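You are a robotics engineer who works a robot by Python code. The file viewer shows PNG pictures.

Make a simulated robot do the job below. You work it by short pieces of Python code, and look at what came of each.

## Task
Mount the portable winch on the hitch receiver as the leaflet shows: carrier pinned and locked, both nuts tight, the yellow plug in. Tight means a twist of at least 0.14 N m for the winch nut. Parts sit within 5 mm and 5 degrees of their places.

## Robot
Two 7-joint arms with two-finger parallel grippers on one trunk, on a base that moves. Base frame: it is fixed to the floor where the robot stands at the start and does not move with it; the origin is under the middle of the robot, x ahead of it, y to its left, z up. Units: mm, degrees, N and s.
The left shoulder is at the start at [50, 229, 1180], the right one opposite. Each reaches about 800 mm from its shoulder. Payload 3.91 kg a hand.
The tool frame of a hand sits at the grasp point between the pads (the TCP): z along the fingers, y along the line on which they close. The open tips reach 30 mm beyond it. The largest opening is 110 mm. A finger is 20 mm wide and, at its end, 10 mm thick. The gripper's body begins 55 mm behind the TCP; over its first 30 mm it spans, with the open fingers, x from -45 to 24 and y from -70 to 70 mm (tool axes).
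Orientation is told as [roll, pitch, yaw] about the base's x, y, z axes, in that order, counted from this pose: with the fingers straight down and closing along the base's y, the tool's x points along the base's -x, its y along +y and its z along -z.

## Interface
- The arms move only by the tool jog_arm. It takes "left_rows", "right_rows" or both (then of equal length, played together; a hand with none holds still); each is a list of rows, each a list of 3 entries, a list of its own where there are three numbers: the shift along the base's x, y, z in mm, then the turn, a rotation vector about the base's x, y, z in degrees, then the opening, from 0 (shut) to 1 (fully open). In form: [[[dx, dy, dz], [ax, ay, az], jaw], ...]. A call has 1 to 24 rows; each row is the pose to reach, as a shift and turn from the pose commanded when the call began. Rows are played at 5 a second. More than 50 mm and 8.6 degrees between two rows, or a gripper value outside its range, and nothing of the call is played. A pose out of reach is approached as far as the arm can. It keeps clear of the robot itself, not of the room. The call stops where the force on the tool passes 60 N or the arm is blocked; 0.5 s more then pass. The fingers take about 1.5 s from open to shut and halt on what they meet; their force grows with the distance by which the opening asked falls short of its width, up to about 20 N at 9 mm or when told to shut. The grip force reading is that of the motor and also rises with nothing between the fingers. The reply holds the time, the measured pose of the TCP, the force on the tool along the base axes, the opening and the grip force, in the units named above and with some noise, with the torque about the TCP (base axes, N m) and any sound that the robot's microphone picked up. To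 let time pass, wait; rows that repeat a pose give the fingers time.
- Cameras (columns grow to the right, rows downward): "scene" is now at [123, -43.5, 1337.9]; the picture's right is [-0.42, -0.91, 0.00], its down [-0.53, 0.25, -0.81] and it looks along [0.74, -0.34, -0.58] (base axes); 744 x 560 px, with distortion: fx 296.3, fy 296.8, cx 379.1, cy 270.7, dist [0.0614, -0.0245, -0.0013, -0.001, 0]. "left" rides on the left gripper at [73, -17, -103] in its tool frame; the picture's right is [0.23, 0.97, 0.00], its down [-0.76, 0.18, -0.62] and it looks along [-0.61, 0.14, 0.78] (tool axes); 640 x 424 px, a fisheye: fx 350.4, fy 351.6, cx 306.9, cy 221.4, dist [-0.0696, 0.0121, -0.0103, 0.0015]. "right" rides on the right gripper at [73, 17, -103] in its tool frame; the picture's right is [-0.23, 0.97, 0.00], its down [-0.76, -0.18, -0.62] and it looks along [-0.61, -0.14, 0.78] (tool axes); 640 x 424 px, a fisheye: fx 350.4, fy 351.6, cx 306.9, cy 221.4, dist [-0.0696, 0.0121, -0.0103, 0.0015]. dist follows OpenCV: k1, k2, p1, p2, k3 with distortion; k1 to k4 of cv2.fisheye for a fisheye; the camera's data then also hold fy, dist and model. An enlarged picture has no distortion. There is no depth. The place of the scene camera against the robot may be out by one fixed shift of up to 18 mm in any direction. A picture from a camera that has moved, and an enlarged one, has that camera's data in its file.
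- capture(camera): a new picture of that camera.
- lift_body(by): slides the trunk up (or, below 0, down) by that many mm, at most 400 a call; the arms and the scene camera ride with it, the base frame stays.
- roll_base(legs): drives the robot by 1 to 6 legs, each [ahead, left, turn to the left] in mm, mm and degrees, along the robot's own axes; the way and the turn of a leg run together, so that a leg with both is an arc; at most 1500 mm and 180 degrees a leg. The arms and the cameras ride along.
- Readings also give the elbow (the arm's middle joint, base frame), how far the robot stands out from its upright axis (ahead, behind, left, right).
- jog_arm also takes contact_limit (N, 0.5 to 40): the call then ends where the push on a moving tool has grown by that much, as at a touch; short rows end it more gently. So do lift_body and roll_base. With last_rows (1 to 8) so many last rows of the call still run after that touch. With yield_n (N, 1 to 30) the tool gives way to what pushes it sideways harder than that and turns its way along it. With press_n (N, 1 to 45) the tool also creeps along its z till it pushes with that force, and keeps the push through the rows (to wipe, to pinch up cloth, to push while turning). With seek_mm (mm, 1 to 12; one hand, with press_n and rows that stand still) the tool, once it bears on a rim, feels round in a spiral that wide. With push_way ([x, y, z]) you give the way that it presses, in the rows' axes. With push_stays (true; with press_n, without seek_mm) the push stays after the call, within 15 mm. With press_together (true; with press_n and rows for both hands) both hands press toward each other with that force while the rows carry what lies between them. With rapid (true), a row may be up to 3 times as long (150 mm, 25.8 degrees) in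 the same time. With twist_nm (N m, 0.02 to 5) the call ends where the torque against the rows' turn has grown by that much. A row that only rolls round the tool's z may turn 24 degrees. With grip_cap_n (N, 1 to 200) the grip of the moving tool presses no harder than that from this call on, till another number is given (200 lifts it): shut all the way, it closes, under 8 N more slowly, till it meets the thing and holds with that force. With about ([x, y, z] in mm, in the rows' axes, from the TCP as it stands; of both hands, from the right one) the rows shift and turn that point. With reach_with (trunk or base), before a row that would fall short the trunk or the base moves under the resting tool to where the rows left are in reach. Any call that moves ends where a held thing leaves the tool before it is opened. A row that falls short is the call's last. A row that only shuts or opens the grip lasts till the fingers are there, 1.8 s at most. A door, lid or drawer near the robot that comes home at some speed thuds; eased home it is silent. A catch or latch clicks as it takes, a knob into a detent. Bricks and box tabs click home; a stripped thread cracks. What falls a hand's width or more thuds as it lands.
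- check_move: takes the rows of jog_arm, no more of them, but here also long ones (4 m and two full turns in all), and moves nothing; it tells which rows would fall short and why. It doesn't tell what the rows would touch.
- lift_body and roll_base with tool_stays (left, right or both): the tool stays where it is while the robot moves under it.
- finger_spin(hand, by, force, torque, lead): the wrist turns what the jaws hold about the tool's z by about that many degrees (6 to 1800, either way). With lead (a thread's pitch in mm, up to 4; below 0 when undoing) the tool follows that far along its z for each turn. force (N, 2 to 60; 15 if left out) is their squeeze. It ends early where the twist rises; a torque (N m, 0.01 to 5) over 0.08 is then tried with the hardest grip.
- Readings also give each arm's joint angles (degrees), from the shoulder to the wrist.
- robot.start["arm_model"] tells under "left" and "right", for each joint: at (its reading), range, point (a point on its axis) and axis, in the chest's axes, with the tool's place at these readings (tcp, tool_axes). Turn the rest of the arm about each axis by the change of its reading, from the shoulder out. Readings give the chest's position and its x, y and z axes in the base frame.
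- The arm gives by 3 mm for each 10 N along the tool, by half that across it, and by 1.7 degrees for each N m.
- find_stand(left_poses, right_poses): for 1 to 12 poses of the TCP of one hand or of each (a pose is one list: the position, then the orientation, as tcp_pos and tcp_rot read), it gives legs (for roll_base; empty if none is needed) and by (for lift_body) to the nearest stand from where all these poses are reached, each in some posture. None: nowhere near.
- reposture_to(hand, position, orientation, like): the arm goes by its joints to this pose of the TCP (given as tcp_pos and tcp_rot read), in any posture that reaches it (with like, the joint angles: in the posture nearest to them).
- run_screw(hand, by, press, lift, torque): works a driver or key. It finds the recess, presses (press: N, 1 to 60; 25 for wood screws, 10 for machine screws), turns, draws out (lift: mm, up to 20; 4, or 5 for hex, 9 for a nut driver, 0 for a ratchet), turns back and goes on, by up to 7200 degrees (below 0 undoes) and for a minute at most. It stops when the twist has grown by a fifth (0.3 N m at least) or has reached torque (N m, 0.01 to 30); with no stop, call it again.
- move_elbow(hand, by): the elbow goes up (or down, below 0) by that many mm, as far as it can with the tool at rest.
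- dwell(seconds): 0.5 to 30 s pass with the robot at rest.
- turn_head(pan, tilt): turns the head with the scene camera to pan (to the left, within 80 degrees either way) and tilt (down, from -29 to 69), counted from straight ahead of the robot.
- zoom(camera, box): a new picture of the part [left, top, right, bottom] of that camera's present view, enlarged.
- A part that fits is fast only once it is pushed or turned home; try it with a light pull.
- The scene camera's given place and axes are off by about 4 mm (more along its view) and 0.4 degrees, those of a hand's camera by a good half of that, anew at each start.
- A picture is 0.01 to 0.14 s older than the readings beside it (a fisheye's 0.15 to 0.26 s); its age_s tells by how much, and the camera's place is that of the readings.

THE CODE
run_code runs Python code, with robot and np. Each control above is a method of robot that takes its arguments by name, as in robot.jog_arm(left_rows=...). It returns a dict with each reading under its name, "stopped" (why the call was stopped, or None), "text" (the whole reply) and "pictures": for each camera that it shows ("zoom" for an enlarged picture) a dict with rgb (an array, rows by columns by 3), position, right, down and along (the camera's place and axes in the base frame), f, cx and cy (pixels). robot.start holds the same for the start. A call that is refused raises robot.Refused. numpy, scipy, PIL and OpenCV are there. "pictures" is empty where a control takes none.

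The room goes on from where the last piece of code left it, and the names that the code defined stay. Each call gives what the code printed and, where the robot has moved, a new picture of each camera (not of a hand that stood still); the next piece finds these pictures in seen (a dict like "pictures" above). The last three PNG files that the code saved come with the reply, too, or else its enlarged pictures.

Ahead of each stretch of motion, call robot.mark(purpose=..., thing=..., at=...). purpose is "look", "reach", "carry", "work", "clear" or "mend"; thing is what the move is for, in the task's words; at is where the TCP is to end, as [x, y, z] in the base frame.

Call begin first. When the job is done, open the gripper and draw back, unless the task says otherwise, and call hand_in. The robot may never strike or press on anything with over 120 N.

Request:
begin()

```text
The code runs in /workdir/runs/start0.
t: 0.0
left_tcp_pos: [349.2, 38.2, 1179.9]
left_tcp_rot: [-0.1, -0.1, 0.1]
left_contact_force: [0.7, 0.2, 0.0]
left_moment: [0.01, -0.05, 0.01]
left_opening: 109.8
left_gripper_force: 0.1
left_joint angles: [101.0, 18.9, -65.8, 105.0, -71.4, 113.3, -87.7]
left_elbow: [343.3, 310.7, 1244.1]
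right_tcp_pos: [387.8, -283.1, 1173.8]
right_tcp_rot: [0.0, -0.1, -0.2]
right_contact_force: [0.4, 0.2, -0.1]
right_moment: [-0.03, 0.01, 0.0]
right_opening: 110.0
right_gripper_force: 0.0
right_joint angles: [-21.1, 130.8, 36.8, 108.6, 128.4, -86.1, 37.9]
right_elbow: [140.9, -455.8, 1372.3]
trunk travel left (down, up): [-400.0, 103.0]
robot x, y, heading: [-0.4, 0.9, 0.1]
stands out: [436.0, 295.0, 375.0, 531.0]
chest position: [0.2, 0.2, 1180.9]
chest axes: [[1.0, 0.0, 0.0], [0.0, 1.0, 0.0], [0.0, 0.0, 1.0]]
head pan, tilt: [-24.9, 35.7]
at 0 s; pictures: scene, right, left
```

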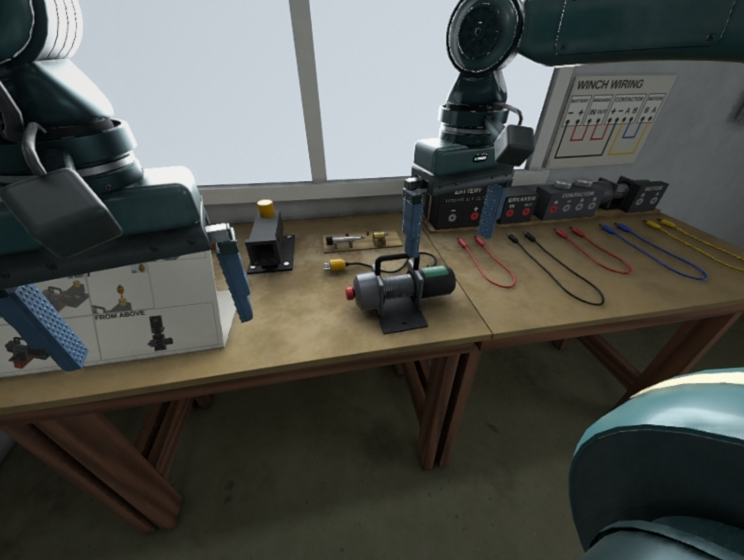

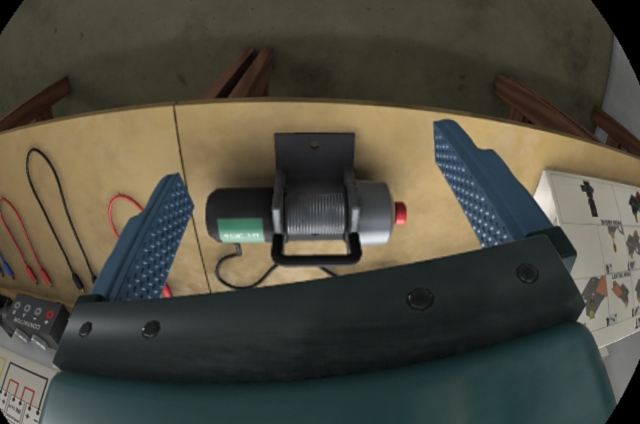

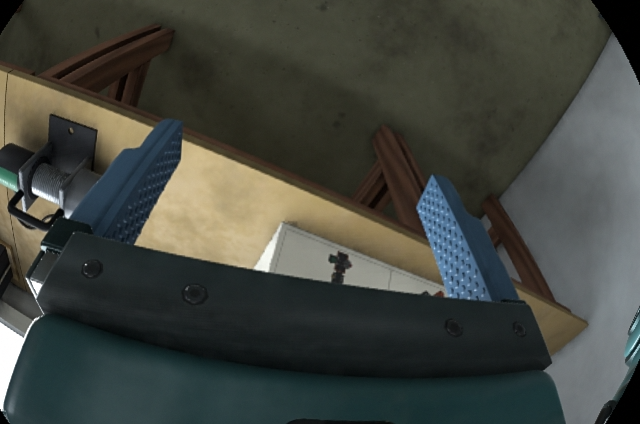

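```python
import os, json
print(os.getcwd())
print(robot.start.keys())
print(robot.start['arm_model'])
for k,v in robot.start['pictures'].items():
    print(k,{a:(b if a!='rgb' else b.shape) for a,b in v.items()})
from PIL import Image
def save(p,name):
    Image.fromarray(p['rgb']).save(name)
r=robot.zoom(camera='scene',box=[0,230,260,400]); save(r['pictures']['zoom'],'z1.png')
print(r['text'])
r=robot.zoom(camera='scene',box=[230,185,350,285]); save(r['pictures']['zoom'],'z2.png')
r=robot.zoom(camera='scene',box=[305,210,475,345]); save(r['pictures']['zoom'],'z3.png')
print({a:(b if a!='rgb' else b.shape) for a,b in r['pictures']['zoom'].items()})
```

```text
/workdir/runs/start0
dict_keys(['stopped', 'text', 't', 'left_tcp_pos', 'left_tcp_rot', 'left_contact_force', 'left_moment', 'left_opening', 'left_gripper_force', 'left_joint angles', 'left_elbow', 'right_tcp_pos', 'right_tcp_rot', 'right_contact_force', 'right_moment', 'right_opening', 'right_gripper_force', 'right_joint angles', 'right_elbow', 'trunk travel left (down, up)', 'robot x, y, heading', 'stands out', 'chest position', 'chest axes', 'head pan, tilt', 'pictures', 'arm_model'])
{'left': {'at': [101.03, 18.87, -65.79, 105.03, -71.39, 113.33, -87.73], 'range': [[-66.0, 170.0], [-23.0, 147.0], [-147.0, 147.0], [2.0, 144.0], [-164.0, 164.0], [-115.0, 115.0], [-172.0, 172.0]], 'point': [[50.0, 164.6, 0.0], [50.0, 229.0, 0.0], [136.4, 259.1, 16.8], [342.1, 312.0, 65.3], [357.6, 225.7, 109.2], [350.1, 38.6, 190.1], [350.1, 38.5, 135.1]], 'axis': [[0.0, -1.0, 0.0], [-0.1914, 0.0, 0.9815], [-0.9288, -0.3234, -0.1811], [0.3047, -0.3881, -0.8698], [0.037, 0.9173, -0.3964], [0.9992, -0.0398, 0.001], [-0.0009, 0.0005, 1.0]], 'slides': [False, False, False, False, False, False, False], 'tcp': [350.3, 38.5, 0.1], 'tool_axes':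 [[-1.0, 0.0002, -0.0009], [0.0002, 1.0, -0.0005], [0.0009, -0.0005, -1.0]]}, 'right': {'at': [-21.15, 130.83, 36.76, 108.61, 128.42, -86.06, 37.93], 'range': [[-66.0, 170.0], [-23.0, 147.0], [-147.0, 147.0], [2.0, 144.0], [-164.0, 164.0], [-115.0, 115.0], [-172.0, 172.0]], 'point': [[50.0, -164.6, 0.0], [50.0, -229.0, 0.0], [71.9, -299.4, 56.7], [141.3, -455.8, 191.7], [227.2, -408.8, 197.5], [387.9, -283.9, 183.6], [388.0, -283.9, 128.6]], 'axis': [[0.0, -1.0, 0.0], [-0.9326, 0.0, 0.3608], [0.2359, -0.7567, 0.6097], [-0.3394, 0.5238, 0.7813], [0.7877, 0.6123, -0.0683], [0.6137, -0.7895, 0.0005], [0.0006, -0.0001, -1.0]], 'slides': [False, False, False, False, False, False, False], 'tcp': [388.0, -283.9, -6.4], 'tool_axes': [[-1.0, 0.0012, -0.0006], [0.0012, 1.0, -0.0001], [0.0006, -0.0001, -1.0]]}}
scene {'position': array([ 123. ,  -43.5, 1337.9]), 'right': array([-0.4216, -0.9068,  0.    ]), 'down': array([-0.5294,  0.2461, -0.8119]), 'along': array([ 0.7362, -0.3423, -0.5838]), 'f': 296.3, 'cx': 379.1, 'cy': 270.7, 'fy': 296.8, 'dist': array([ 0.0614, -0.0245, -0.0013, -0.001 ,  0.    ]), 'model': 'radial', 'age_s': 0.038, 'rgb': (560, 744, 3)}
right {'position': array([ 315.6, -265.4, 1276.9]), 'right': array([2.285e-01, 9.736e-01, 3.000e-04]), 'down': array([ 0.7606, -0.1786,  0.6241]), 'along': array([ 0.6076, -0.1423, -0.7814]), 'f': 350.4, 'cx': 306.9, 'cy': 221.4, 'fy': 351.6, 'dist': array([-0.0696,  0.0121, -0.0103,  0.0015]), 'model': 'fisheye', 'age_s': 0.202, 'rgb': (424, 640, 3)}
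left {'position': array([ 277.4,   21.1, 1283.9]), 'right': array([-2.279e-01,  9.737e-01, -8.000e-04]), 'down': array([0.761 , 0.1786, 0.6237]), 'along': array([ 0.6075,  0.1416, -0.7817]), 'f': 350.4, 'cx': 306.9, 'cy': 221.4, 'fy': 351.6, 'dist': array([-0.0696,  0.0121, -0.0103,  0.0015]), 'model': 'fisheye', 'age_s': 0.21, 'rgb': (424, 640, 3)}
2.99 times; it has an f, cx and cy of its own
{'position': array([ 123. ,  -43.5, 1337.9]), 'right': array([-0.4216, -0.9068,  0.    ]), 'down': array([-0.5294,  0.2461, -0.8119]), 'along': array([ 0.7362, -0.3423, -0.5838]), 'f': 1243.8, 'cx': 326.4, 'cy': 253.6, 'age_s': 0.038, 'rgb': (564, 744, 3)}
at 0 s; pictures: z1.png, z2.png, z3.png
```

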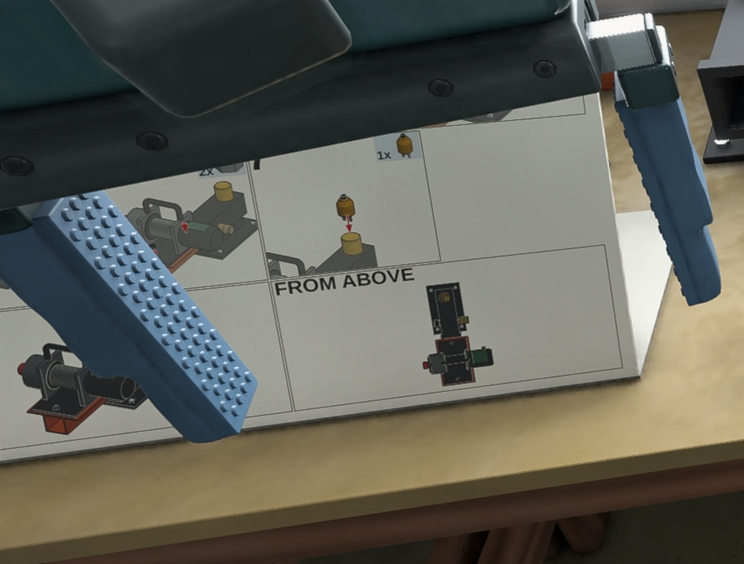

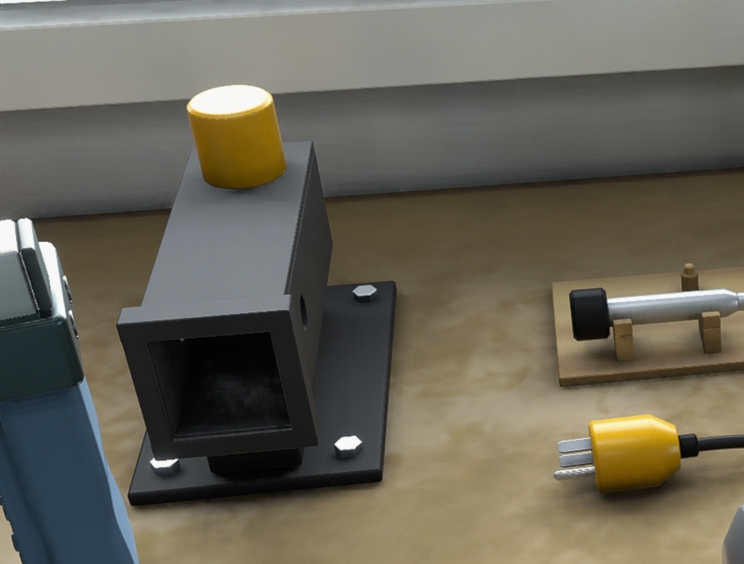

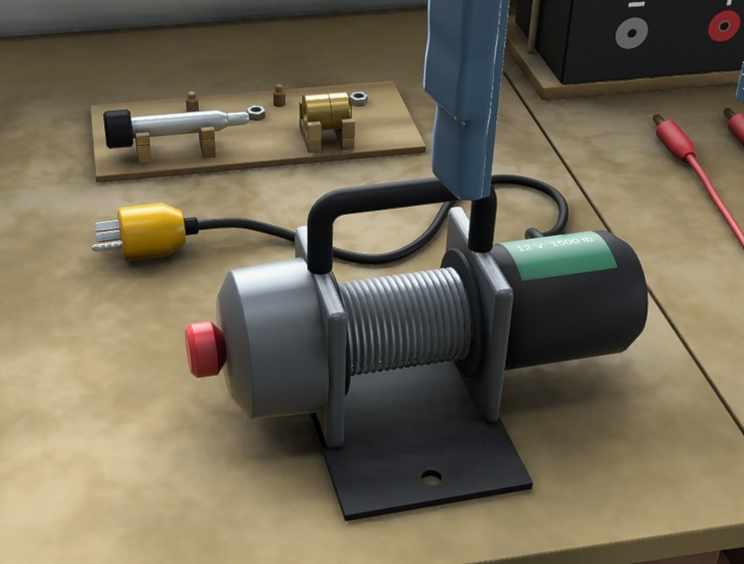

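```python
import cv2
from scipy.spatial.transform import Rotation as R
np.set_printoptions(precision=2,suppress=True,linewidth=160)
def ray(p,u,v):
    f=p['f'];fy=p.get('fy',f)
    K=np.array([[f,0,p['cx']],[0,fy,p['cy']],[0,0,1.]])
    pt=np.array([[[u,v]]],float)
    m=p.get('model')
    if m=='fisheye': x,y=cv2.fisheye.undistortPoints(pt,K,np.array(p['dist'],float))[0,0]
    elif m=='radial': x,y=cv2.undistortPointsIter(pt,K,np.array(p['dist'],float),None,None,(3,100,1e-9))[0,0]
    else: x,y=(u-p['cx'])/f,(v-p['cy'])/fy
    d=x*np.array(p['right'])+y*np.array(p['down'])+np.array(p['along'])
    return np.array(p['position'],float),d/np.linalg.norm(d)
def proj(p,X):
    X=np.atleast_2d(np.array(X,float))-p['position']
    c=np.stack([X@p['right'],X@p['down'],X@p['along']],1)
    f=p['f'];fy=p.get('fy',f)
    K=np.array([[f,0,p['cx']],[0,fy,p['cy']],[0,0,1.]])
    m=p.get('model')
    if m=='fisheye': o=cv2.fisheye.projectPoints(c[None],np.zeros(3),np.zeros(3),K,np.array(p['dist'],float))[0][0]
    elif m=='radial': o=cv2.projectPoints(c,np.zeros(3),np.zeros(3),K,np.array(p['dist'],float))[0][:,0]
    else: o=np.stack([c[:,0]/c[:,2]*f+p['cx'],c[:,1]/c[:,2]*fy+p['cy']],1)
    return o
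def onz(p,u,v,z):
    o,d=ray(p,u,v); return o+d*(z-o[2])/d[2]
def onplane(p,u,v,P,n):
    o,d=ray(p,u,v); n=np.array(n,float); return o+d*((np.array(P)-o)@n)/(d@n)
def tri(*obs):
    A=np.zeros((3,3));b=np.zeros(3);rs=[]
    for p,u,v in obs:
        o,d=ray(p,u,v);M=np.eye(3)-np.outer(d,d);A+=M;b+=M@o;rs.append((o,M))
    X=np.linalg.solve(A,b)
    return X,np.array([np.linalg.norm(M@(X-o)) for o,M in rs])
Z={}
def zoom(cam,box,name):
    r=robot.zoom(camera=cam,box=[int(b) for b in box]);p=r['pictures']['zoom'];Z[name]=p;save(p,name+'.png');return p
S0=robot.start['pictures']
zoom('scene',[305,210,475,345],'a1')
zoom('right',[190,110,420,290],'a2')
zoom('left',[230,200,460,330],'a3')
print(tri((Z['a1'],432,478),(S0['right'],314,145)))
print(tri((Z['a1'],345,519),(S0['right'],354,133)))
print(tri((Z['a1'],532,488),(S0['right'],274,133)))
```

```text
(array([ 531.35, -301.87,  838.95]), array([4.99, 4.99]))
(array([ 523.66, -244.58,  840.73]), array([4.36, 4.36]))
(array([ 501.96, -349.85,  837.66]), array([6.69, 6.69]))
at 0 s; pictures: a1.png, a2.png, a3.png
```

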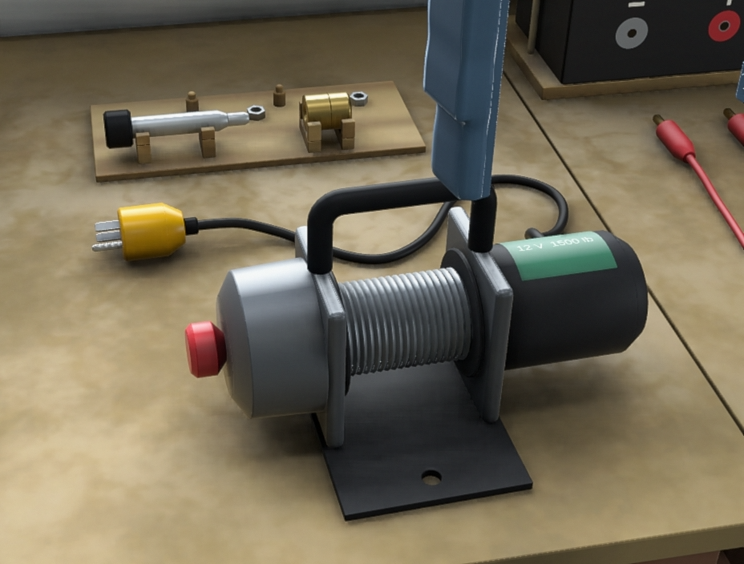

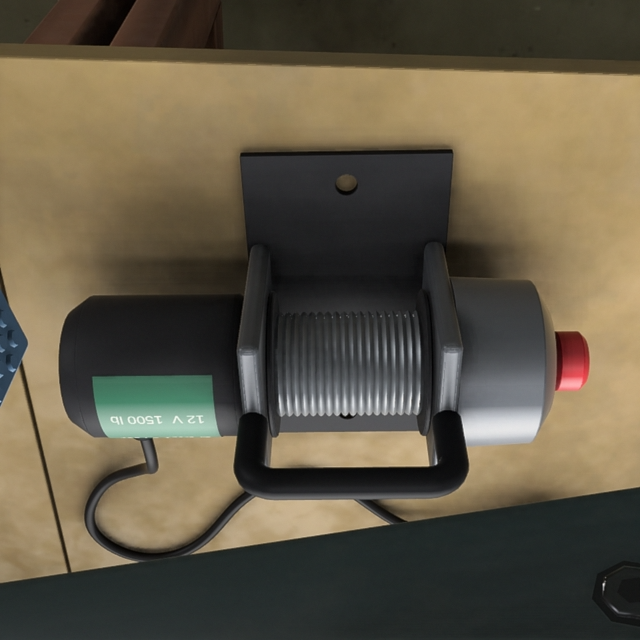

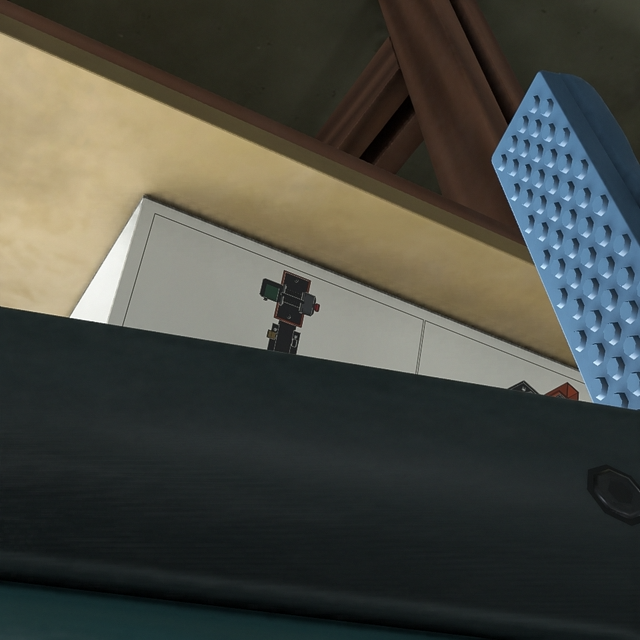

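```python
s=S0['scene']
for n,(u,v) in dict(leaf_br=(222,347),leaf_bl=(0,377),leaf_back=(235,303),edge1=(0,408),edge2=(490,337),edge3=(744,300),rec_fl=(247,274),rec_fr=(293,270),rec_br=(295,235),tray_fl=(323,252),tray_fr=(402,246),plug=(336,267),back=(300,221),seam=(425,226)).items():
    print(n,onz(s,u,v,838))
print(robot.check_move(left_rows=[[[0,300,0],[0,0,0],1]])['text'])
```

```text
leaf_br [643.54  78.03 838.  ]
leaf_bl [741.76 453.68 838.  ]
leaf_back [779.41  45.03 838.  ]
edge1 [659.99 424.72 838.  ]
edge2 [ 425.73 -452.1   838.  ]
edge3 [  260.72 -1098.48   838.  ]
rec_fl [895.23   6.95 838.  ]
rec_fr [ 861.01 -112.97  838.  ]
rec_br [1065.86 -162.63  838.  ]
tray_fl [ 919.52 -218.56  838.  ]
tray_fr [ 846.9  -462.54  838.  ]
plug [ 823.55 -229.69  838.  ]
back [1165.38 -202.58  838.  ]
seam [ 935.23 -605.55  838.  ]
every row is in reach
at 0 s; pictures: scene
```

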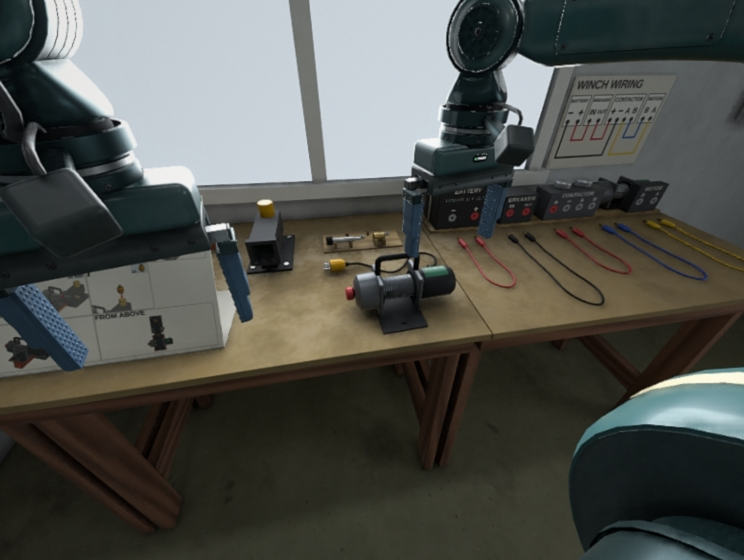

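```python
robot.mark(purpose='look',thing='leaflet',at=[349,318,1200])
rows=[[[0,280*s_,20*s_],[0,0,0],1] for s_ in [0.07,0.2,0.36,0.52,0.68,0.83,0.94,1]]
r=robot.jog_arm(left_rows=rows);print(r['text'])
r=robot.turn_head(pan=5,tilt=30);print(r['text'])
```

```text
t: 2.1
left_tcp_pos: [351.8, 319.2, 1199.7]
left_tcp_rot: [-0.2, 0.0, 0.1]
left_contact_force: [-0.4, 0.0, 0.7]
left_moment: [-0.04, 0.01, 0.0]
left_opening: 109.8
left_gripper_force: 0.1
left_joint angles: [122.3, 68.2, -86.8, 111.2, -64.8, 115.7, -130.8]
left_elbow: [162.7, 508.6, 1251.0]
right_tcp_pos: [387.9, -283.1, 1173.8]
right_tcp_rot: [0.0, -0.1, -0.2]
right_contact_force: [0.0, 0.0, -0.2]
right_moment: [-0.03, 0.03, 0.02]
right_opening: 110.0
right_gripper_force: 0.1
right_joint angles: [-21.1, 130.8, 36.8, 108.5, 128.5, -86.1, 37.9]
right_elbow: [140.5, -455.0, 1369.6]
left joints allow a turn about the tool's z of: [40.0, -310.0]
trunk travel left (down, up): [-400.0, 103.0]
robot x, y, heading: [-0.4, 0.9, 0.1]
stands out: [436.0, 295.0, 573.0, 531.0]
chest position: [-0.2, -0.3, 1180.1]
chest axes: [[1.0, 0.0, -0.0001], [0.0, 1.0, 0.0], [0.0001, 0.0, 1.0]]
head pan, tilt: [-24.9, 35.7]
t: 3.5
left_tcp_pos: [349.9, 317.8, 1200.0]
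left_tcp_rot: [-0.1, -0.1, 0.1]
left_contact_force: [0.2, 0.9, 0.0]
left_moment: [-0.02, 0.0, -0.02]
left_opening: 109.8
left_gripper_force: 0.1
left_joint angles: [122.3, 68.1, -86.8, 111.2, -64.9, 115.7, -130.7]
left_elbow: [162.9, 507.2, 1252.7]
right_tcp_pos: [387.8, -283.1, 1173.8]
right_tcp_rot: [0.0, -0.1, -0.2]
right_contact_force: [-0.6, 0.8, 0.6]
right_moment: [0.03, -0.03, -0.04]
right_opening: 110.0
right_gripper_force: 0.1
right_joint angles: [-21.1, 130.9, 36.8, 108.5, 128.5, -86.1, 37.9]
right_elbow: [140.5, -455.0, 1369.6]
trunk travel left (down, up): [-400.0, 103.0]
robot x, y, heading: [-0.4, 0.9, 0.1]
stands out: [436.0, 295.0, 572.0, 530.0]
chest position: [-0.3, -0.3, 1180.1]
chest axes: [[1.0, 0.0, 0.0], [0.0, 1.0, 0.0], [0.0, 0.0, 1.0]]
head pan, tilt: [5.0, 29.9]
at 3 s; pictures: scene, left
```

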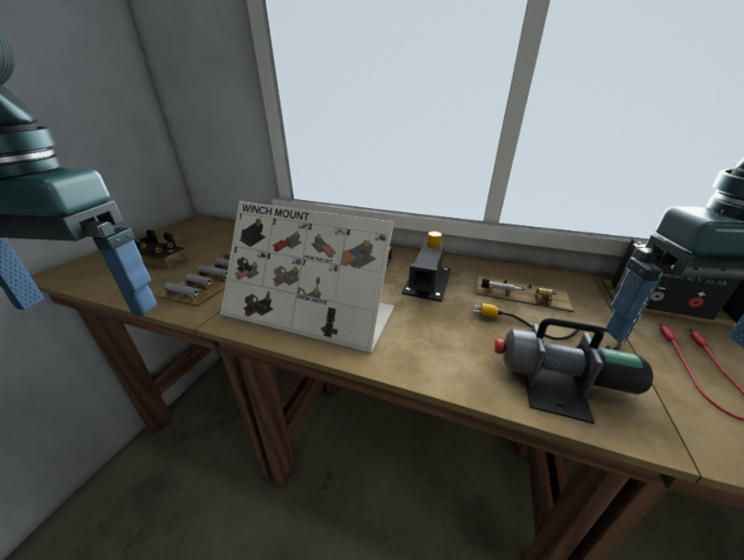

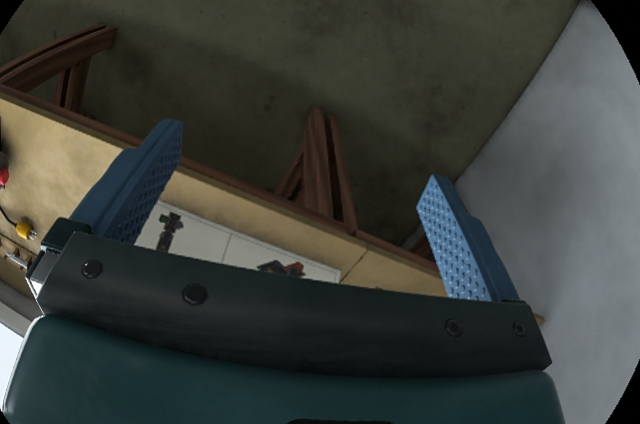

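```python
S1=dict(seen)
zoom('scene',[215,195,405,355],'b1')
zoom('scene',[230,200,320,270],'b2')
zoom('scene',[300,210,395,280],'b3')
```

```text
at 3 s; pictures: b1.png, b2.png, b3.png
```

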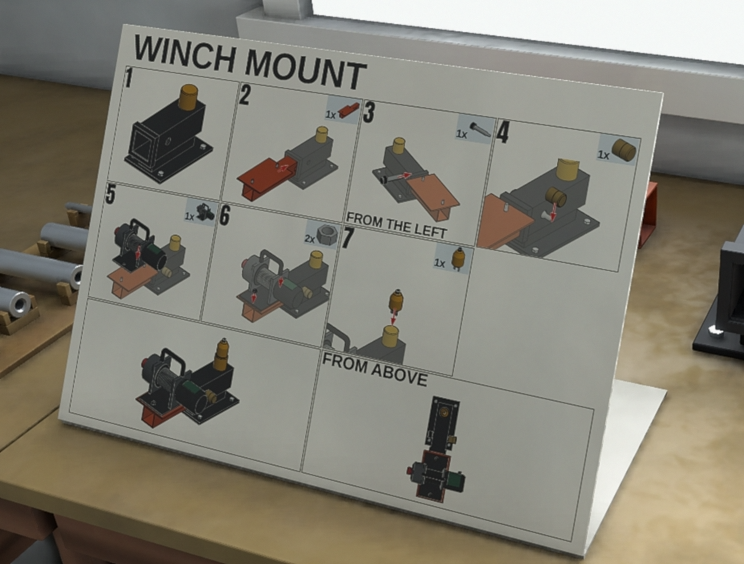

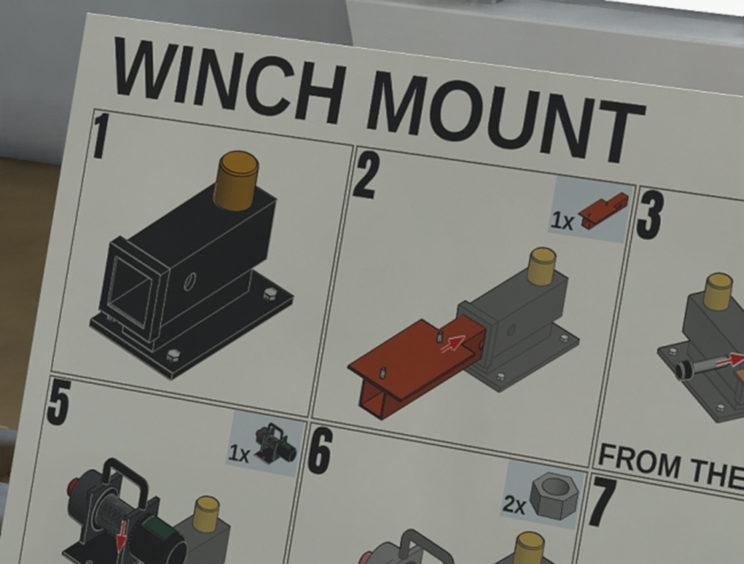

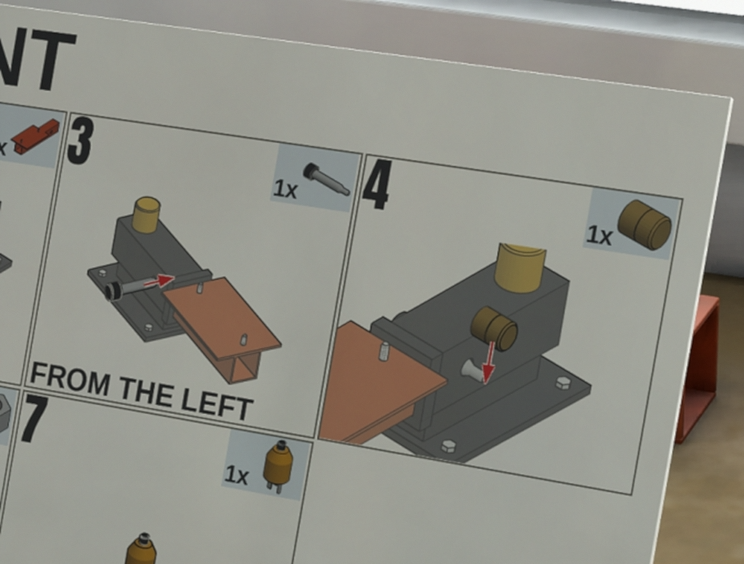

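```python
zoom('scene',[222,243,312,303],'b4')
zoom('scene',[285,255,375,345],'b5')
zoom('scene',[220,275,305,335],'b6')
```

```text
at 3 s; pictures: b4.png, b5.png, b6.png
```

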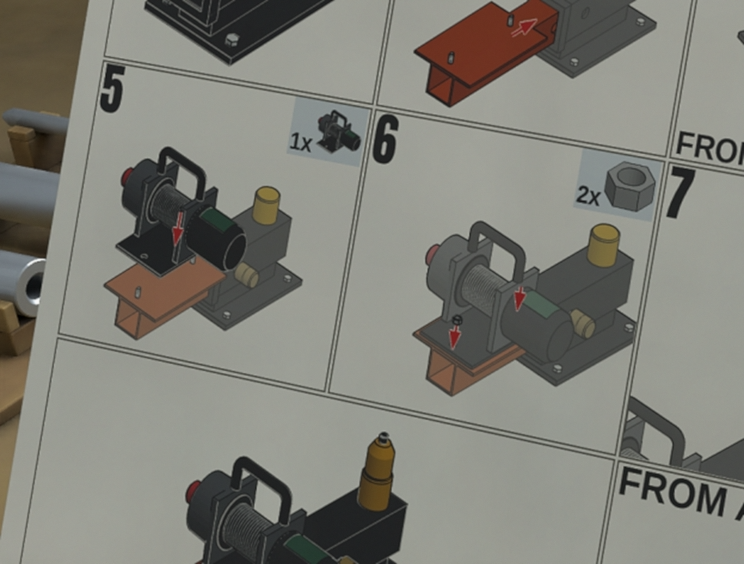

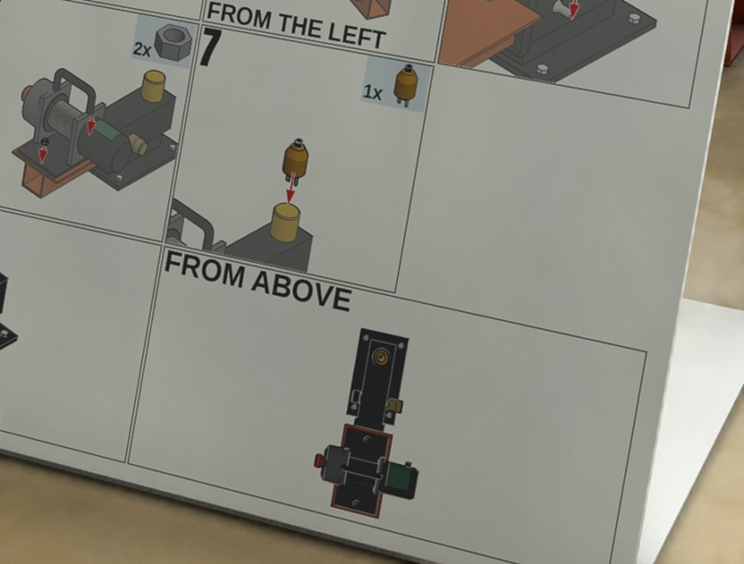

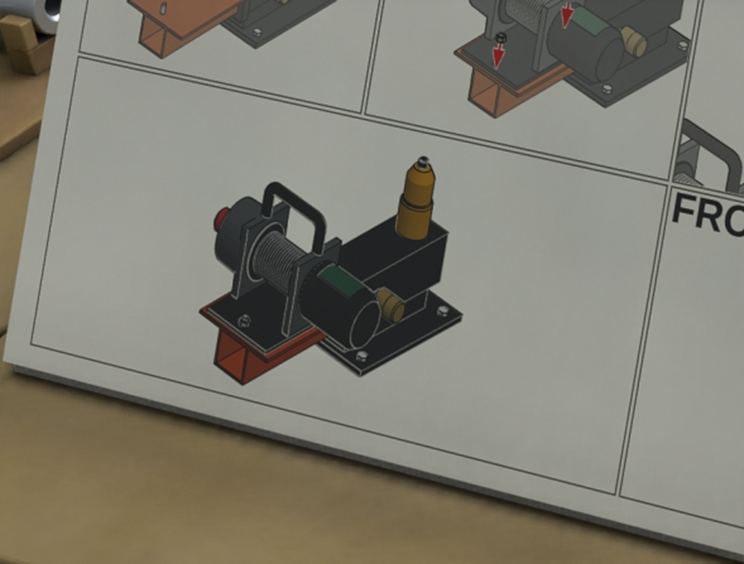

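```python
zoom('scene',[370,220,470,310],'c1')
zoom('scene',[465,265,585,335],'c2')
zoom('scene',[480,300,670,430],'c3')
```

```text
at 3 s; pictures: c1.png, c2.png, c3.png
```

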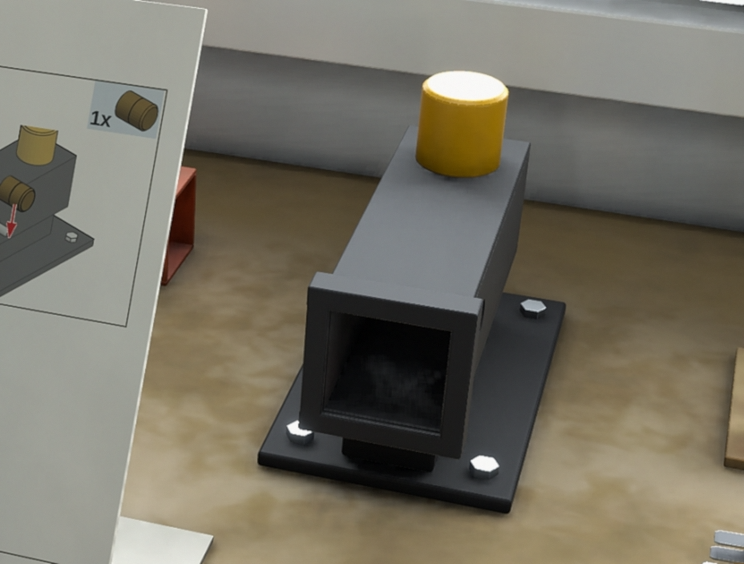

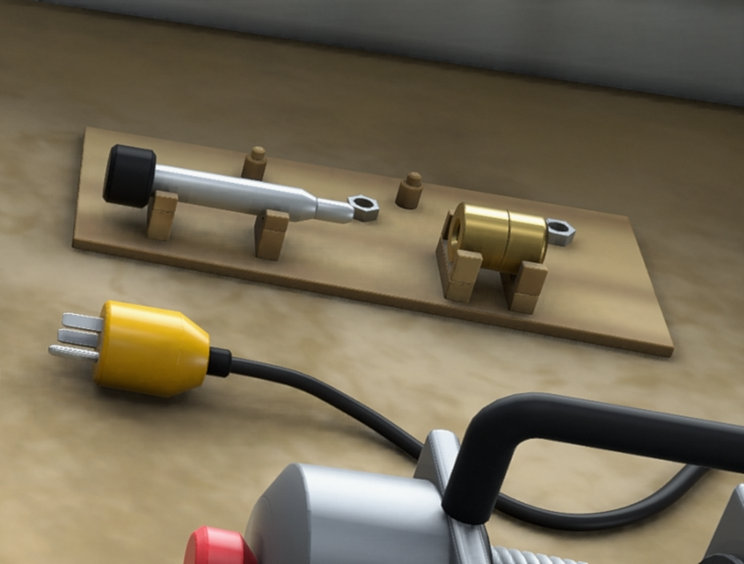

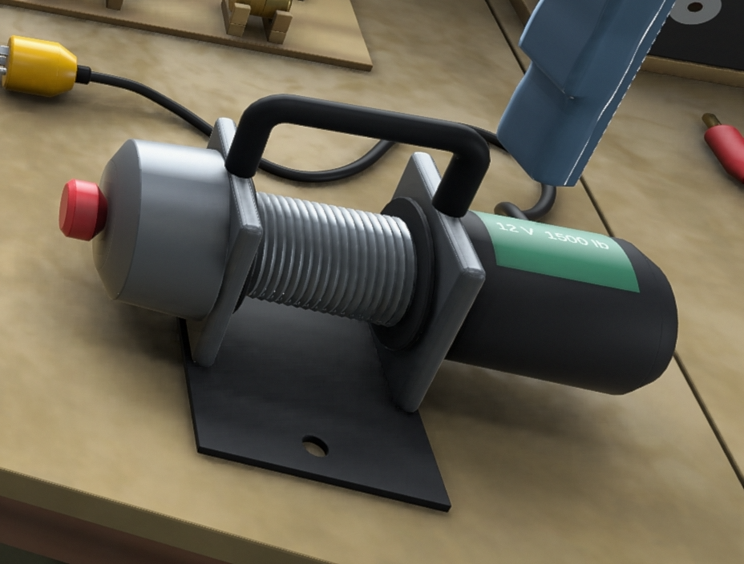

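```python
s=S1['scene']
print({a:(b if a!='rgb' else b.shape) for a,b in s.items()})
th=np.radians(-15);nU=np.array([np.cos(th),np.sin(th),0]);nV=np.array([-np.sin(th),np.cos(th),0]);nZ=np.array([0,0,1.])
def B(X): X=np.array(X,float); return np.array([X@nU,X@nV,X[2]])
def W(u,v,z): return u*nU+v*nV+z*nZ
for n,(p,u,v,z) in dict(car_fl=('c1',165,283,838),car_bl=('c1',193,245,838),rec_fl=('c1',258,463,838),rec_fr=('c1',510,513,838),rec_br=('c1',566,312,838),tray_fl=('c2',72,247,838),tray_fr=('c2',672,356,838),nut1=('c2',363,210,846),nut2=('c2',560,232,846),plug=('c2',150,350,855),leaf_br=('b1',584,557,838),leaf_bl=('b1',59,422,838),leaf_back=('b1',667,392,838),wall1=('c1',190,152,838),wall2=('c1',744,228,838)).items():
    print(n,B(onz(Z[p],u,v,z)))
for uu,vv in [(744,485),(420,402),(20,287)]: print('edge',B(onz(s,uu,vv,838)))
for uu,vv in [(584,557),(663,92),(124,24),(59,422)]:
    print(ray(Z['b1'],uu,vv))
for uu in [900,950,1000,1050]:
    P=W(uu,420,870)
    print(uu,robot.find_stand(left_poses=[[*P,0,0,-15]])['text'])
```

```text
{'position': array([ 136. ,    9.4, 1347.9]), 'right': array([ 0.09, -1.  ,  0.  ]), 'down': array([-0.5 , -0.04, -0.87]), 'along': array([ 0.86,  0.08, -0.5 ]), 'f': 296.3, 'cx': 379.1, 'cy': 270.7, 'fy': 296.8, 'dist': array([ 0.06, -0.02, -0.  , -0.  ,  0.  ]), 'model': 'radial', 'age_s': 0.038, 'rgb': (560, 744, 3)}
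car_fl [1007.61  334.96  838.  ]
car_bl [1057.11  334.34  838.  ]
rec_fl [852.43 234.96 838.  ]
rec_fr [853.07 113.65 838.  ]
rec_br [1051.94  116.64  838.  ]
tray_fl [926.99  23.25 838.  ]
tray_fr [ 929.83 -228.53  838.  ]
nut1 [ 994.76 -105.34  846.  ]
nut2 [1006.21 -191.75  846.  ]
plug [832.22 -12.9  855.  ]
leaf_br [595.91 234.18 838.  ]
leaf_bl [588.67 667.35 838.  ]
leaf_back [786.57 236.97 838.  ]
wall1 [1179.84  376.2   838.  ]
wall2 [1190.82   31.34  838.  ]
edge [ 539.03 -394.66  838.  ]
edge [509.62  98.49 838.  ]
edge [ 493.44 1333.7   838.  ]
(array([ 136. ,    9.4, 1347.9]), array([ 0.7 ,  0.09, -0.71]))
(array([ 136. ,    9.4, 1347.9]), array([ 0.94,  0.03, -0.35]))
(array([ 136. ,    9.4, 1347.9]), array([ 0.83,  0.49, -0.27]))
(array([ 136. ,    9.4, 1347.9]), array([ 0.65,  0.52, -0.55]))
900 legs: [[375.0, 0.0, 0.0], [0.0, 0.0, -15.0]]
by: -100.0
950 legs: [[375.0, 75.0, 0.0], [0.0, 0.0, -30.0]]
by: -100.0
1000 legs: [[375.0, 225.0, 0.0], [0.0, 0.0, -60.0]]
by: -100.0
1050 legs: [[375.0, 225.0, 0.0], [0.0, 0.0, -90.0]]
by: -100.0
at 3 s; pictures: scene
```

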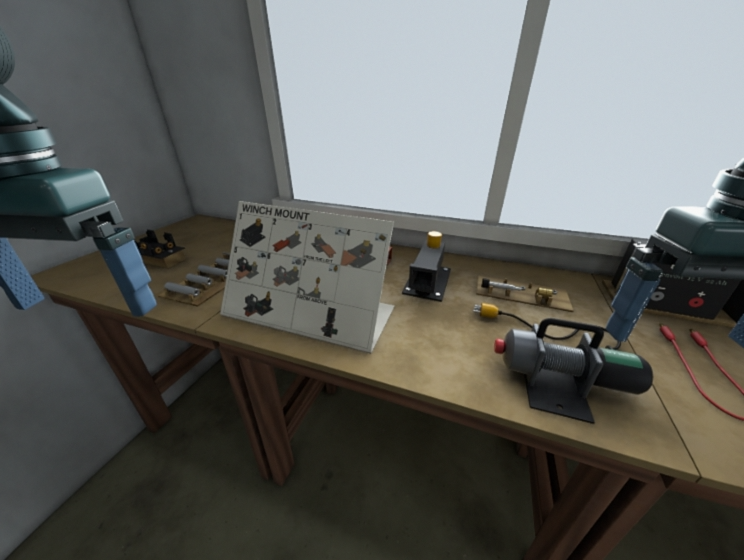

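```python
AM=robot.start['arm_model']
def fk(hand,q,chest=np.zeros(3),cax=np.eye(3)):
    m=AM[hand];Rr=np.eye(3);t=np.zeros(3);pts=[];axs=[]
    for i in range(7):
        p=np.array(m['point'][i]);a=np.array(m['axis'][i]);a=a/np.linalg.norm(a)
        pts.append(Rr@p+t);axs.append(Rr@a)
        Ri=R.from_rotvec(a*np.radians(q[i]-m['at'][i])).as_matrix()
        t=t+Rr@(p-Ri@p);Rr=Rr@Ri
    tcp=Rr@np.array(m['tcp'])+t;T=Rr@np.array(m['tool_axes']).T
    C=np.array(cax).T
    return C@tcp+chest,C@T,np.array(pts)@C.T+chest,np.array(axs)@C.T
print(fk('left',r['left_joint angles'],np.array(r['chest position']),r['chest axes'])[:3])
R0=np.diag([-1,1,-1.])
def rot2T(rpy): return R.from_euler('xyz',rpy,degrees=True).as_matrix()@R0
def T2rot(T): return R.from_matrix(T@R0).as_euler('xyz',degrees=True)
for q in ([0,0,0,0,0,0,0],[90,0,0,2,0,0,0]):
    o=fk('left',q);print(o[0],o[1],o[2])
print(tri((S0['left'],71,130),(S0['right'],314,145)))
print(tri((S0['left'],50,115),(S0['right'],274,133)))
print(tri((S0['left'],97,129),(S0['right'],354,133)))
im=Image.fromarray(S0['left']['rgb']).crop((0,90,160,250)).resize((800,800),Image.BICUBIC);im.save('t1.png')
for uu,vv in [(1000,-190),(1000,-100),(1030,-190),(1060,-190)]:
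    P=W(uu,vv,875)
    print(uu,vv,robot.find_stand(right_poses=[[*P,0,0,-15]])['text'])
```

```text
(array([ 350.32,  318.65, 1200.43]), array([[-1., -0., -0.],
       [-0.,  1., -0.],
       [ 0., -0., -1.]]), array([[  49.7 ,  164.3 , 1180.1 ],
       [  49.7 ,  228.7 , 1180.1 ],
       [  79.04,  315.02, 1198.59],
       [ 162.49,  508.85, 1252.72],
       [ 230.3 ,  457.92, 1301.95],
       [ 350.3 ,  318.72, 1390.43],
       [ 350.29,  318.61, 1335.43]]))
[  49.91  229.07 -799.93] [[-1.  0. -0.]
 [ 0.  1.  0.]
 [ 0.  0. -1.]] [[  50.    164.6     0.  ]
 [  50.    229.      0.  ]
 [  49.96  229.02  -93.02]
 [  69.98  229.04 -309.96]
 [  49.97  229.   -405.95]
 [  49.92  228.96 -609.93]
 [  49.84  229.   -664.93]]
[850.34 229.07  17.02] [[ 0.03 -0.    1.  ]
 [ 0.    1.    0.  ]
 [-1.    0.    0.03]] [[ 50.   164.6    0.  ]
 [ 50.   229.     0.  ]
 [143.02 229.02  -0.04]
 [359.96 229.04  19.98]
 [456.59 229.     3.34]
 [660.45 228.96  10.4 ]
 [715.42 229.    12.24]]
(array([ 512.47, -302.53,  864.73]), array([1.84, 1.84]))
(array([ 486.04, -348.49,  864.8 ]), array([0.63, 0.63]))
(array([ 506.61, -248.35,  863.79]), array([2.1, 2.1]))
1000 -190 legs: [[300.0, -75.0, 0.0], [0.0, 0.0, 30.0]]
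by: -100.0
1000 -100 legs: [[300.0, -75.0, 0.0], [0.0, 0.0, 30.0]]
by: -100.0
1030 -190 legs: [[300.0, -150.0, 0.0], [0.0, 0.0, 60.0]]
by: -200.0
1060 -190 legs: [[300.0, -150.0, 0.0], [0.0, 0.0, 60.0]]
by: -200.0
at 3 s; pictures: scene, t1.png
```

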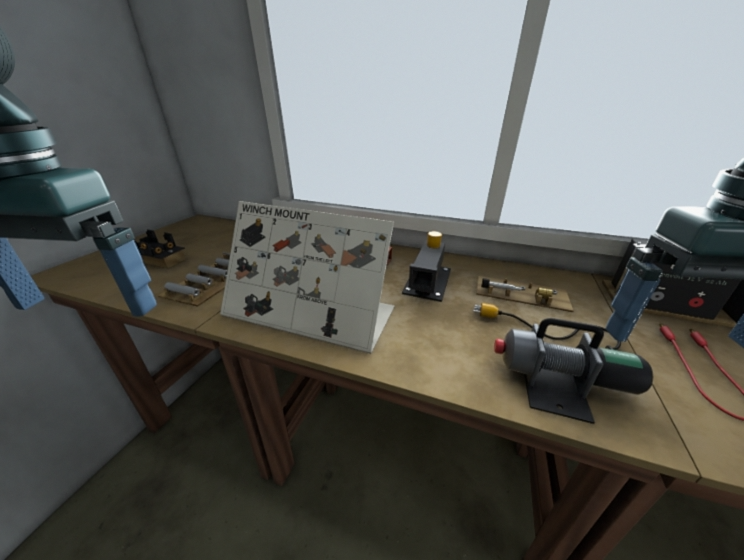

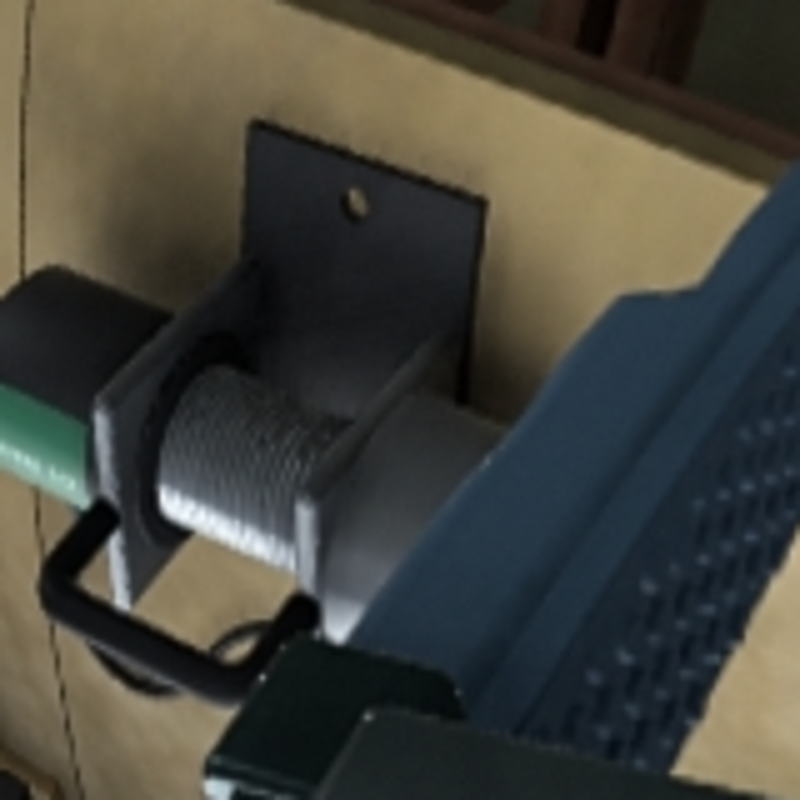

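```python
pts=[((512.5,-302.5,864.7),[('a1',432,478),('c3',315,446)]),((506.6,-248.4,863.8),[('a1',345,517),('c3',197,450)]),((486,-348.5,864.8),[('a1',532,485),('c3',451,508)])]
for X,obs in pts:
    for n,u,v in obs:
        o,d=ray(Z[n],u,v);e=np.array(X)-o;print(n,e-d*(e@d),d)
from PIL import ImageDraw
def overlay(p,segs,name,pts=None,scale=1,col=(0,255,0)):
    im=Image.fromarray(p['rgb']).convert('RGB')
    if scale!=1: im=im.resize((int(im.width*scale),int(im.height*scale)),Image.BICUBIC)
    d=ImageDraw.Draw(im)
    for a,b in segs:
        P=np.linspace(a,b,8);q=(proj(p,P)+0.5)*scale-0.5
        d.line([tuple(x) for x in q],fill=col,width=1)
    if pts is not None:
        for x in (proj(p,pts)+0.5)*scale-0.5:
            d.line([x[0]-4,x[1],x[0]+4,x[1]],fill=(255,0,255));d.line([x[0],x[1]-4,x[0],x[1]+4],fill=(255,0,255))
    im.save(name)
def boxsegs(c,A,lo,hi):
    import itertools
    V={k:np.array(c)+A@np.array([(lo,hi)[k[i]][i] for i in range(3)],float) for k in itertools.product((0,1),repeat=3)}
    return [(V[a],V[b]) for a in V for b in V if a<b and sum(x!=y for x,y in zip(a,b))==1]
def fingersegs(pos,rot,op):
    T=rot2T(rot)
    return boxsegs(pos,T,(-10,op/2,-20),(10,op/2+10,30))+boxsegs(pos,T,(-10,-op/2-10,-20),(10,-op/2,30))
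p=zoom('scene',[0,210,180,340],'d1');overlay(p,fingersegs(r['left_tcp_pos'],r['left_tcp_rot'],110),'d1.png')
p=zoom('scene',[590,230,744,370],'d2');overlay(p,fingersegs(r['right_tcp_pos'],r['right_tcp_rot'],110),'d2.png')
```

```text
a1 [ -5.1  -14.44   3.19] [ 0.59 -0.37 -0.72]
c3 [ -5.34 -15.9    5.46] [ 0.56 -0.43 -0.71]
a1 [ -5.09 -13.79   1.38] [ 0.6  -0.3  -0.74]
c3 [ -4.42 -16.1    4.58] [ 0.57 -0.37 -0.74]
a1 [ -6.08 -14.94   4.38] [ 0.55 -0.43 -0.71]
c3 [ -6.02 -15.42   6.41] [ 0.51 -0.49 -0.7 ]
at 3 s; pictures: d1.png, d2.png
```

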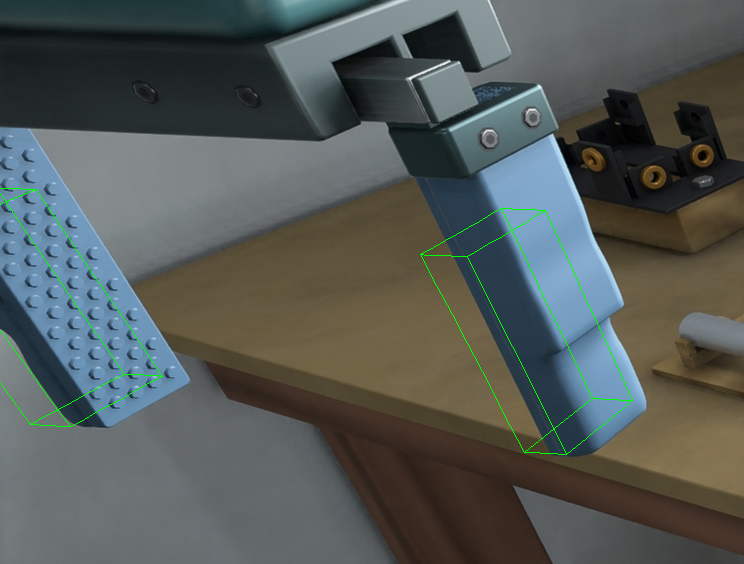

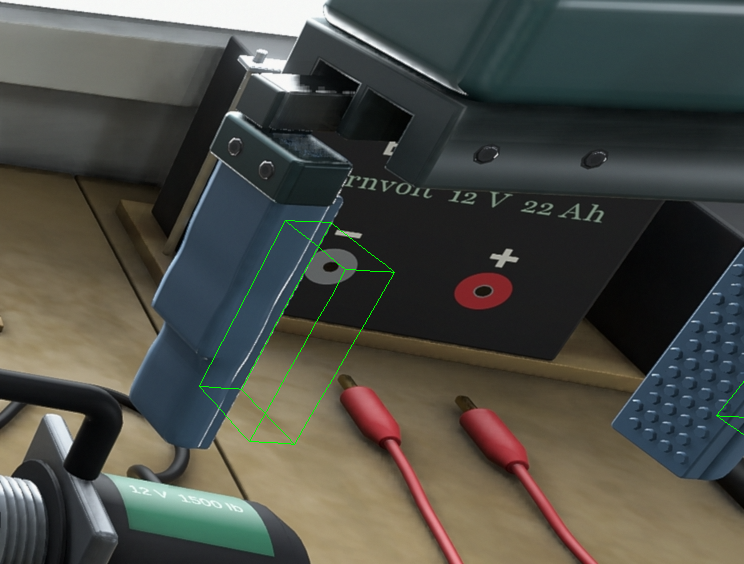

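```python
Lp=np.array(r['left_tcp_pos']);Rp=np.array(r['right_tcp_pos'])
obs=[(Z['d1'],189,381,Lp+[10,55,-30]),(Z['d1'],108,428,Lp+[-10,55,-30]),(Z['d2'],612,427,Rp+[10,-55,-30]),(Z['d2'],686,479,Rp+[-10,-55,-30]),(Z['d2'],205,448,Rp+[-10,55,-30])]
for X,ob in pts:
    for n,u,v in ob: obs.append((Z[n],u,v,np.array(X)))
def fitshift(obs,w=None):
    A=np.zeros((3,3));b=np.zeros(3)
    for i,(p,u,v,X) in enumerate(obs):
        o,d=ray(p,u,v);M=(np.eye(3)-np.outer(d,d))*(1 if w is None else w[i]);A+=M;b+=M@(X-o)
    s=np.linalg.solve(A,b)
    for p,u,v,X in obs:
        o,d=ray(p,u,v);e=X-o-s;print(e-d*(e@d))
    return s
SH=fitshift(obs,[1]*5+[0.3]*6);print('shift',SH)
def fix(p,sh=None):
    q=dict(p);q['position']=np.array(p['position'])+(SH if sh is None else sh);return q
H=860
for n,(p,u,v,z) in dict(car_fl=('c1',165,283,H),car_bl=('c1',193,245,H),rec_fl=('c1',258,463,H),rec_fr=('c1',510,513,H),rec_br=('c1',566,312,H),tray_fl=('c2',72,247,H),tray_fr=('c2',672,356,H),nut1=('c2',363,210,H+10),nut2=('c2',560,232,H+10),plug=('c2',150,350,H+18),leaf_br=('b1',584,557,H),leaf_bl=('b1',59,422,H),leaf_back=('b1',667,392,H),wall1=('c1',190,152,H),wall2=('c1',744,228,H)).items():
    print(n,B(onz(fix(Z[p]),u,v,z)))
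for uu,vv in [(744,485),(420,402),(20,287)]: print('edge',B(onz(fix(s),uu,vv,H)))
print('edge R',B(onz(Z['a2'],5,43,H)),B(onz(Z['a2'],635,62,H)),B(onz(Z['a2'],5,57,H)),B(onz(Z['a2'],635,75,H)))
print('edge L',B(onz(Z['a3'],2,30,H)),B(onz(Z['a3'],520,255,H)))
print('leaf L',B(onz(Z['a3'],145,196,H)),B(onz(Z['a3'],575,367,H)))
```

```text
[-0.71 -0.08 -1.05]
[-1.42  0.34 -0.95]
[1.62 0.48 1.29]
[1.1  0.53 0.44]
[0.31 0.21 0.14]
[-0.84 -0.17 -0.61]
[-0.1  -1.48  0.82]
[-1.61  0.13 -1.37]
[ 0.1  -1.85  0.99]
[-0.77 -0.52 -0.28]
[ 0.2  -1.05  0.88]
shift [-10.04 -10.69  10.79]
car_fl [981.36 315.64 860.  ]
car_bl [1029.76  315.04  860.  ]
rec_fl [829.59 217.84 860.  ]
rec_fr [830.22  99.2  860.  ]
rec_br [1024.71  102.12  860.  ]
tray_fl [902.5   10.78 860.  ]
tray_fr [ 905.28 -235.46  860.  ]
nut1 [ 965.04 -114.33  870.  ]
nut2 [ 976.18 -198.46  870.  ]
plug [807.86 -24.41 878.  ]
leaf_br [578.71 217.08 860.  ]
leaf_bl [571.63 640.72 860.  ]
leaf_back [765.17 219.8  860.  ]
wall1 [1149.8   355.98  860.  ]
wall2 [1160.53   18.7   860.  ]
edge [ 523.08 -397.94  860.  ]
edge [494.32  84.37 860.  ]
edge [ 478.49 1292.42  860.  ]
edge R [ 511.84 -317.46  860.  ] [511.44 -26.21 860.  ] [ 518.25 -318.69  860.  ] [517.46 -24.71 860.  ]
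edge L [512.35 102.13 860.  ] [507.7  456.91 860.  ]
leaf L [579.02 219.54 860.  ] [574.73 566.66 860.  ]
at 3 s; pictures: none, as the robot has not moved
```

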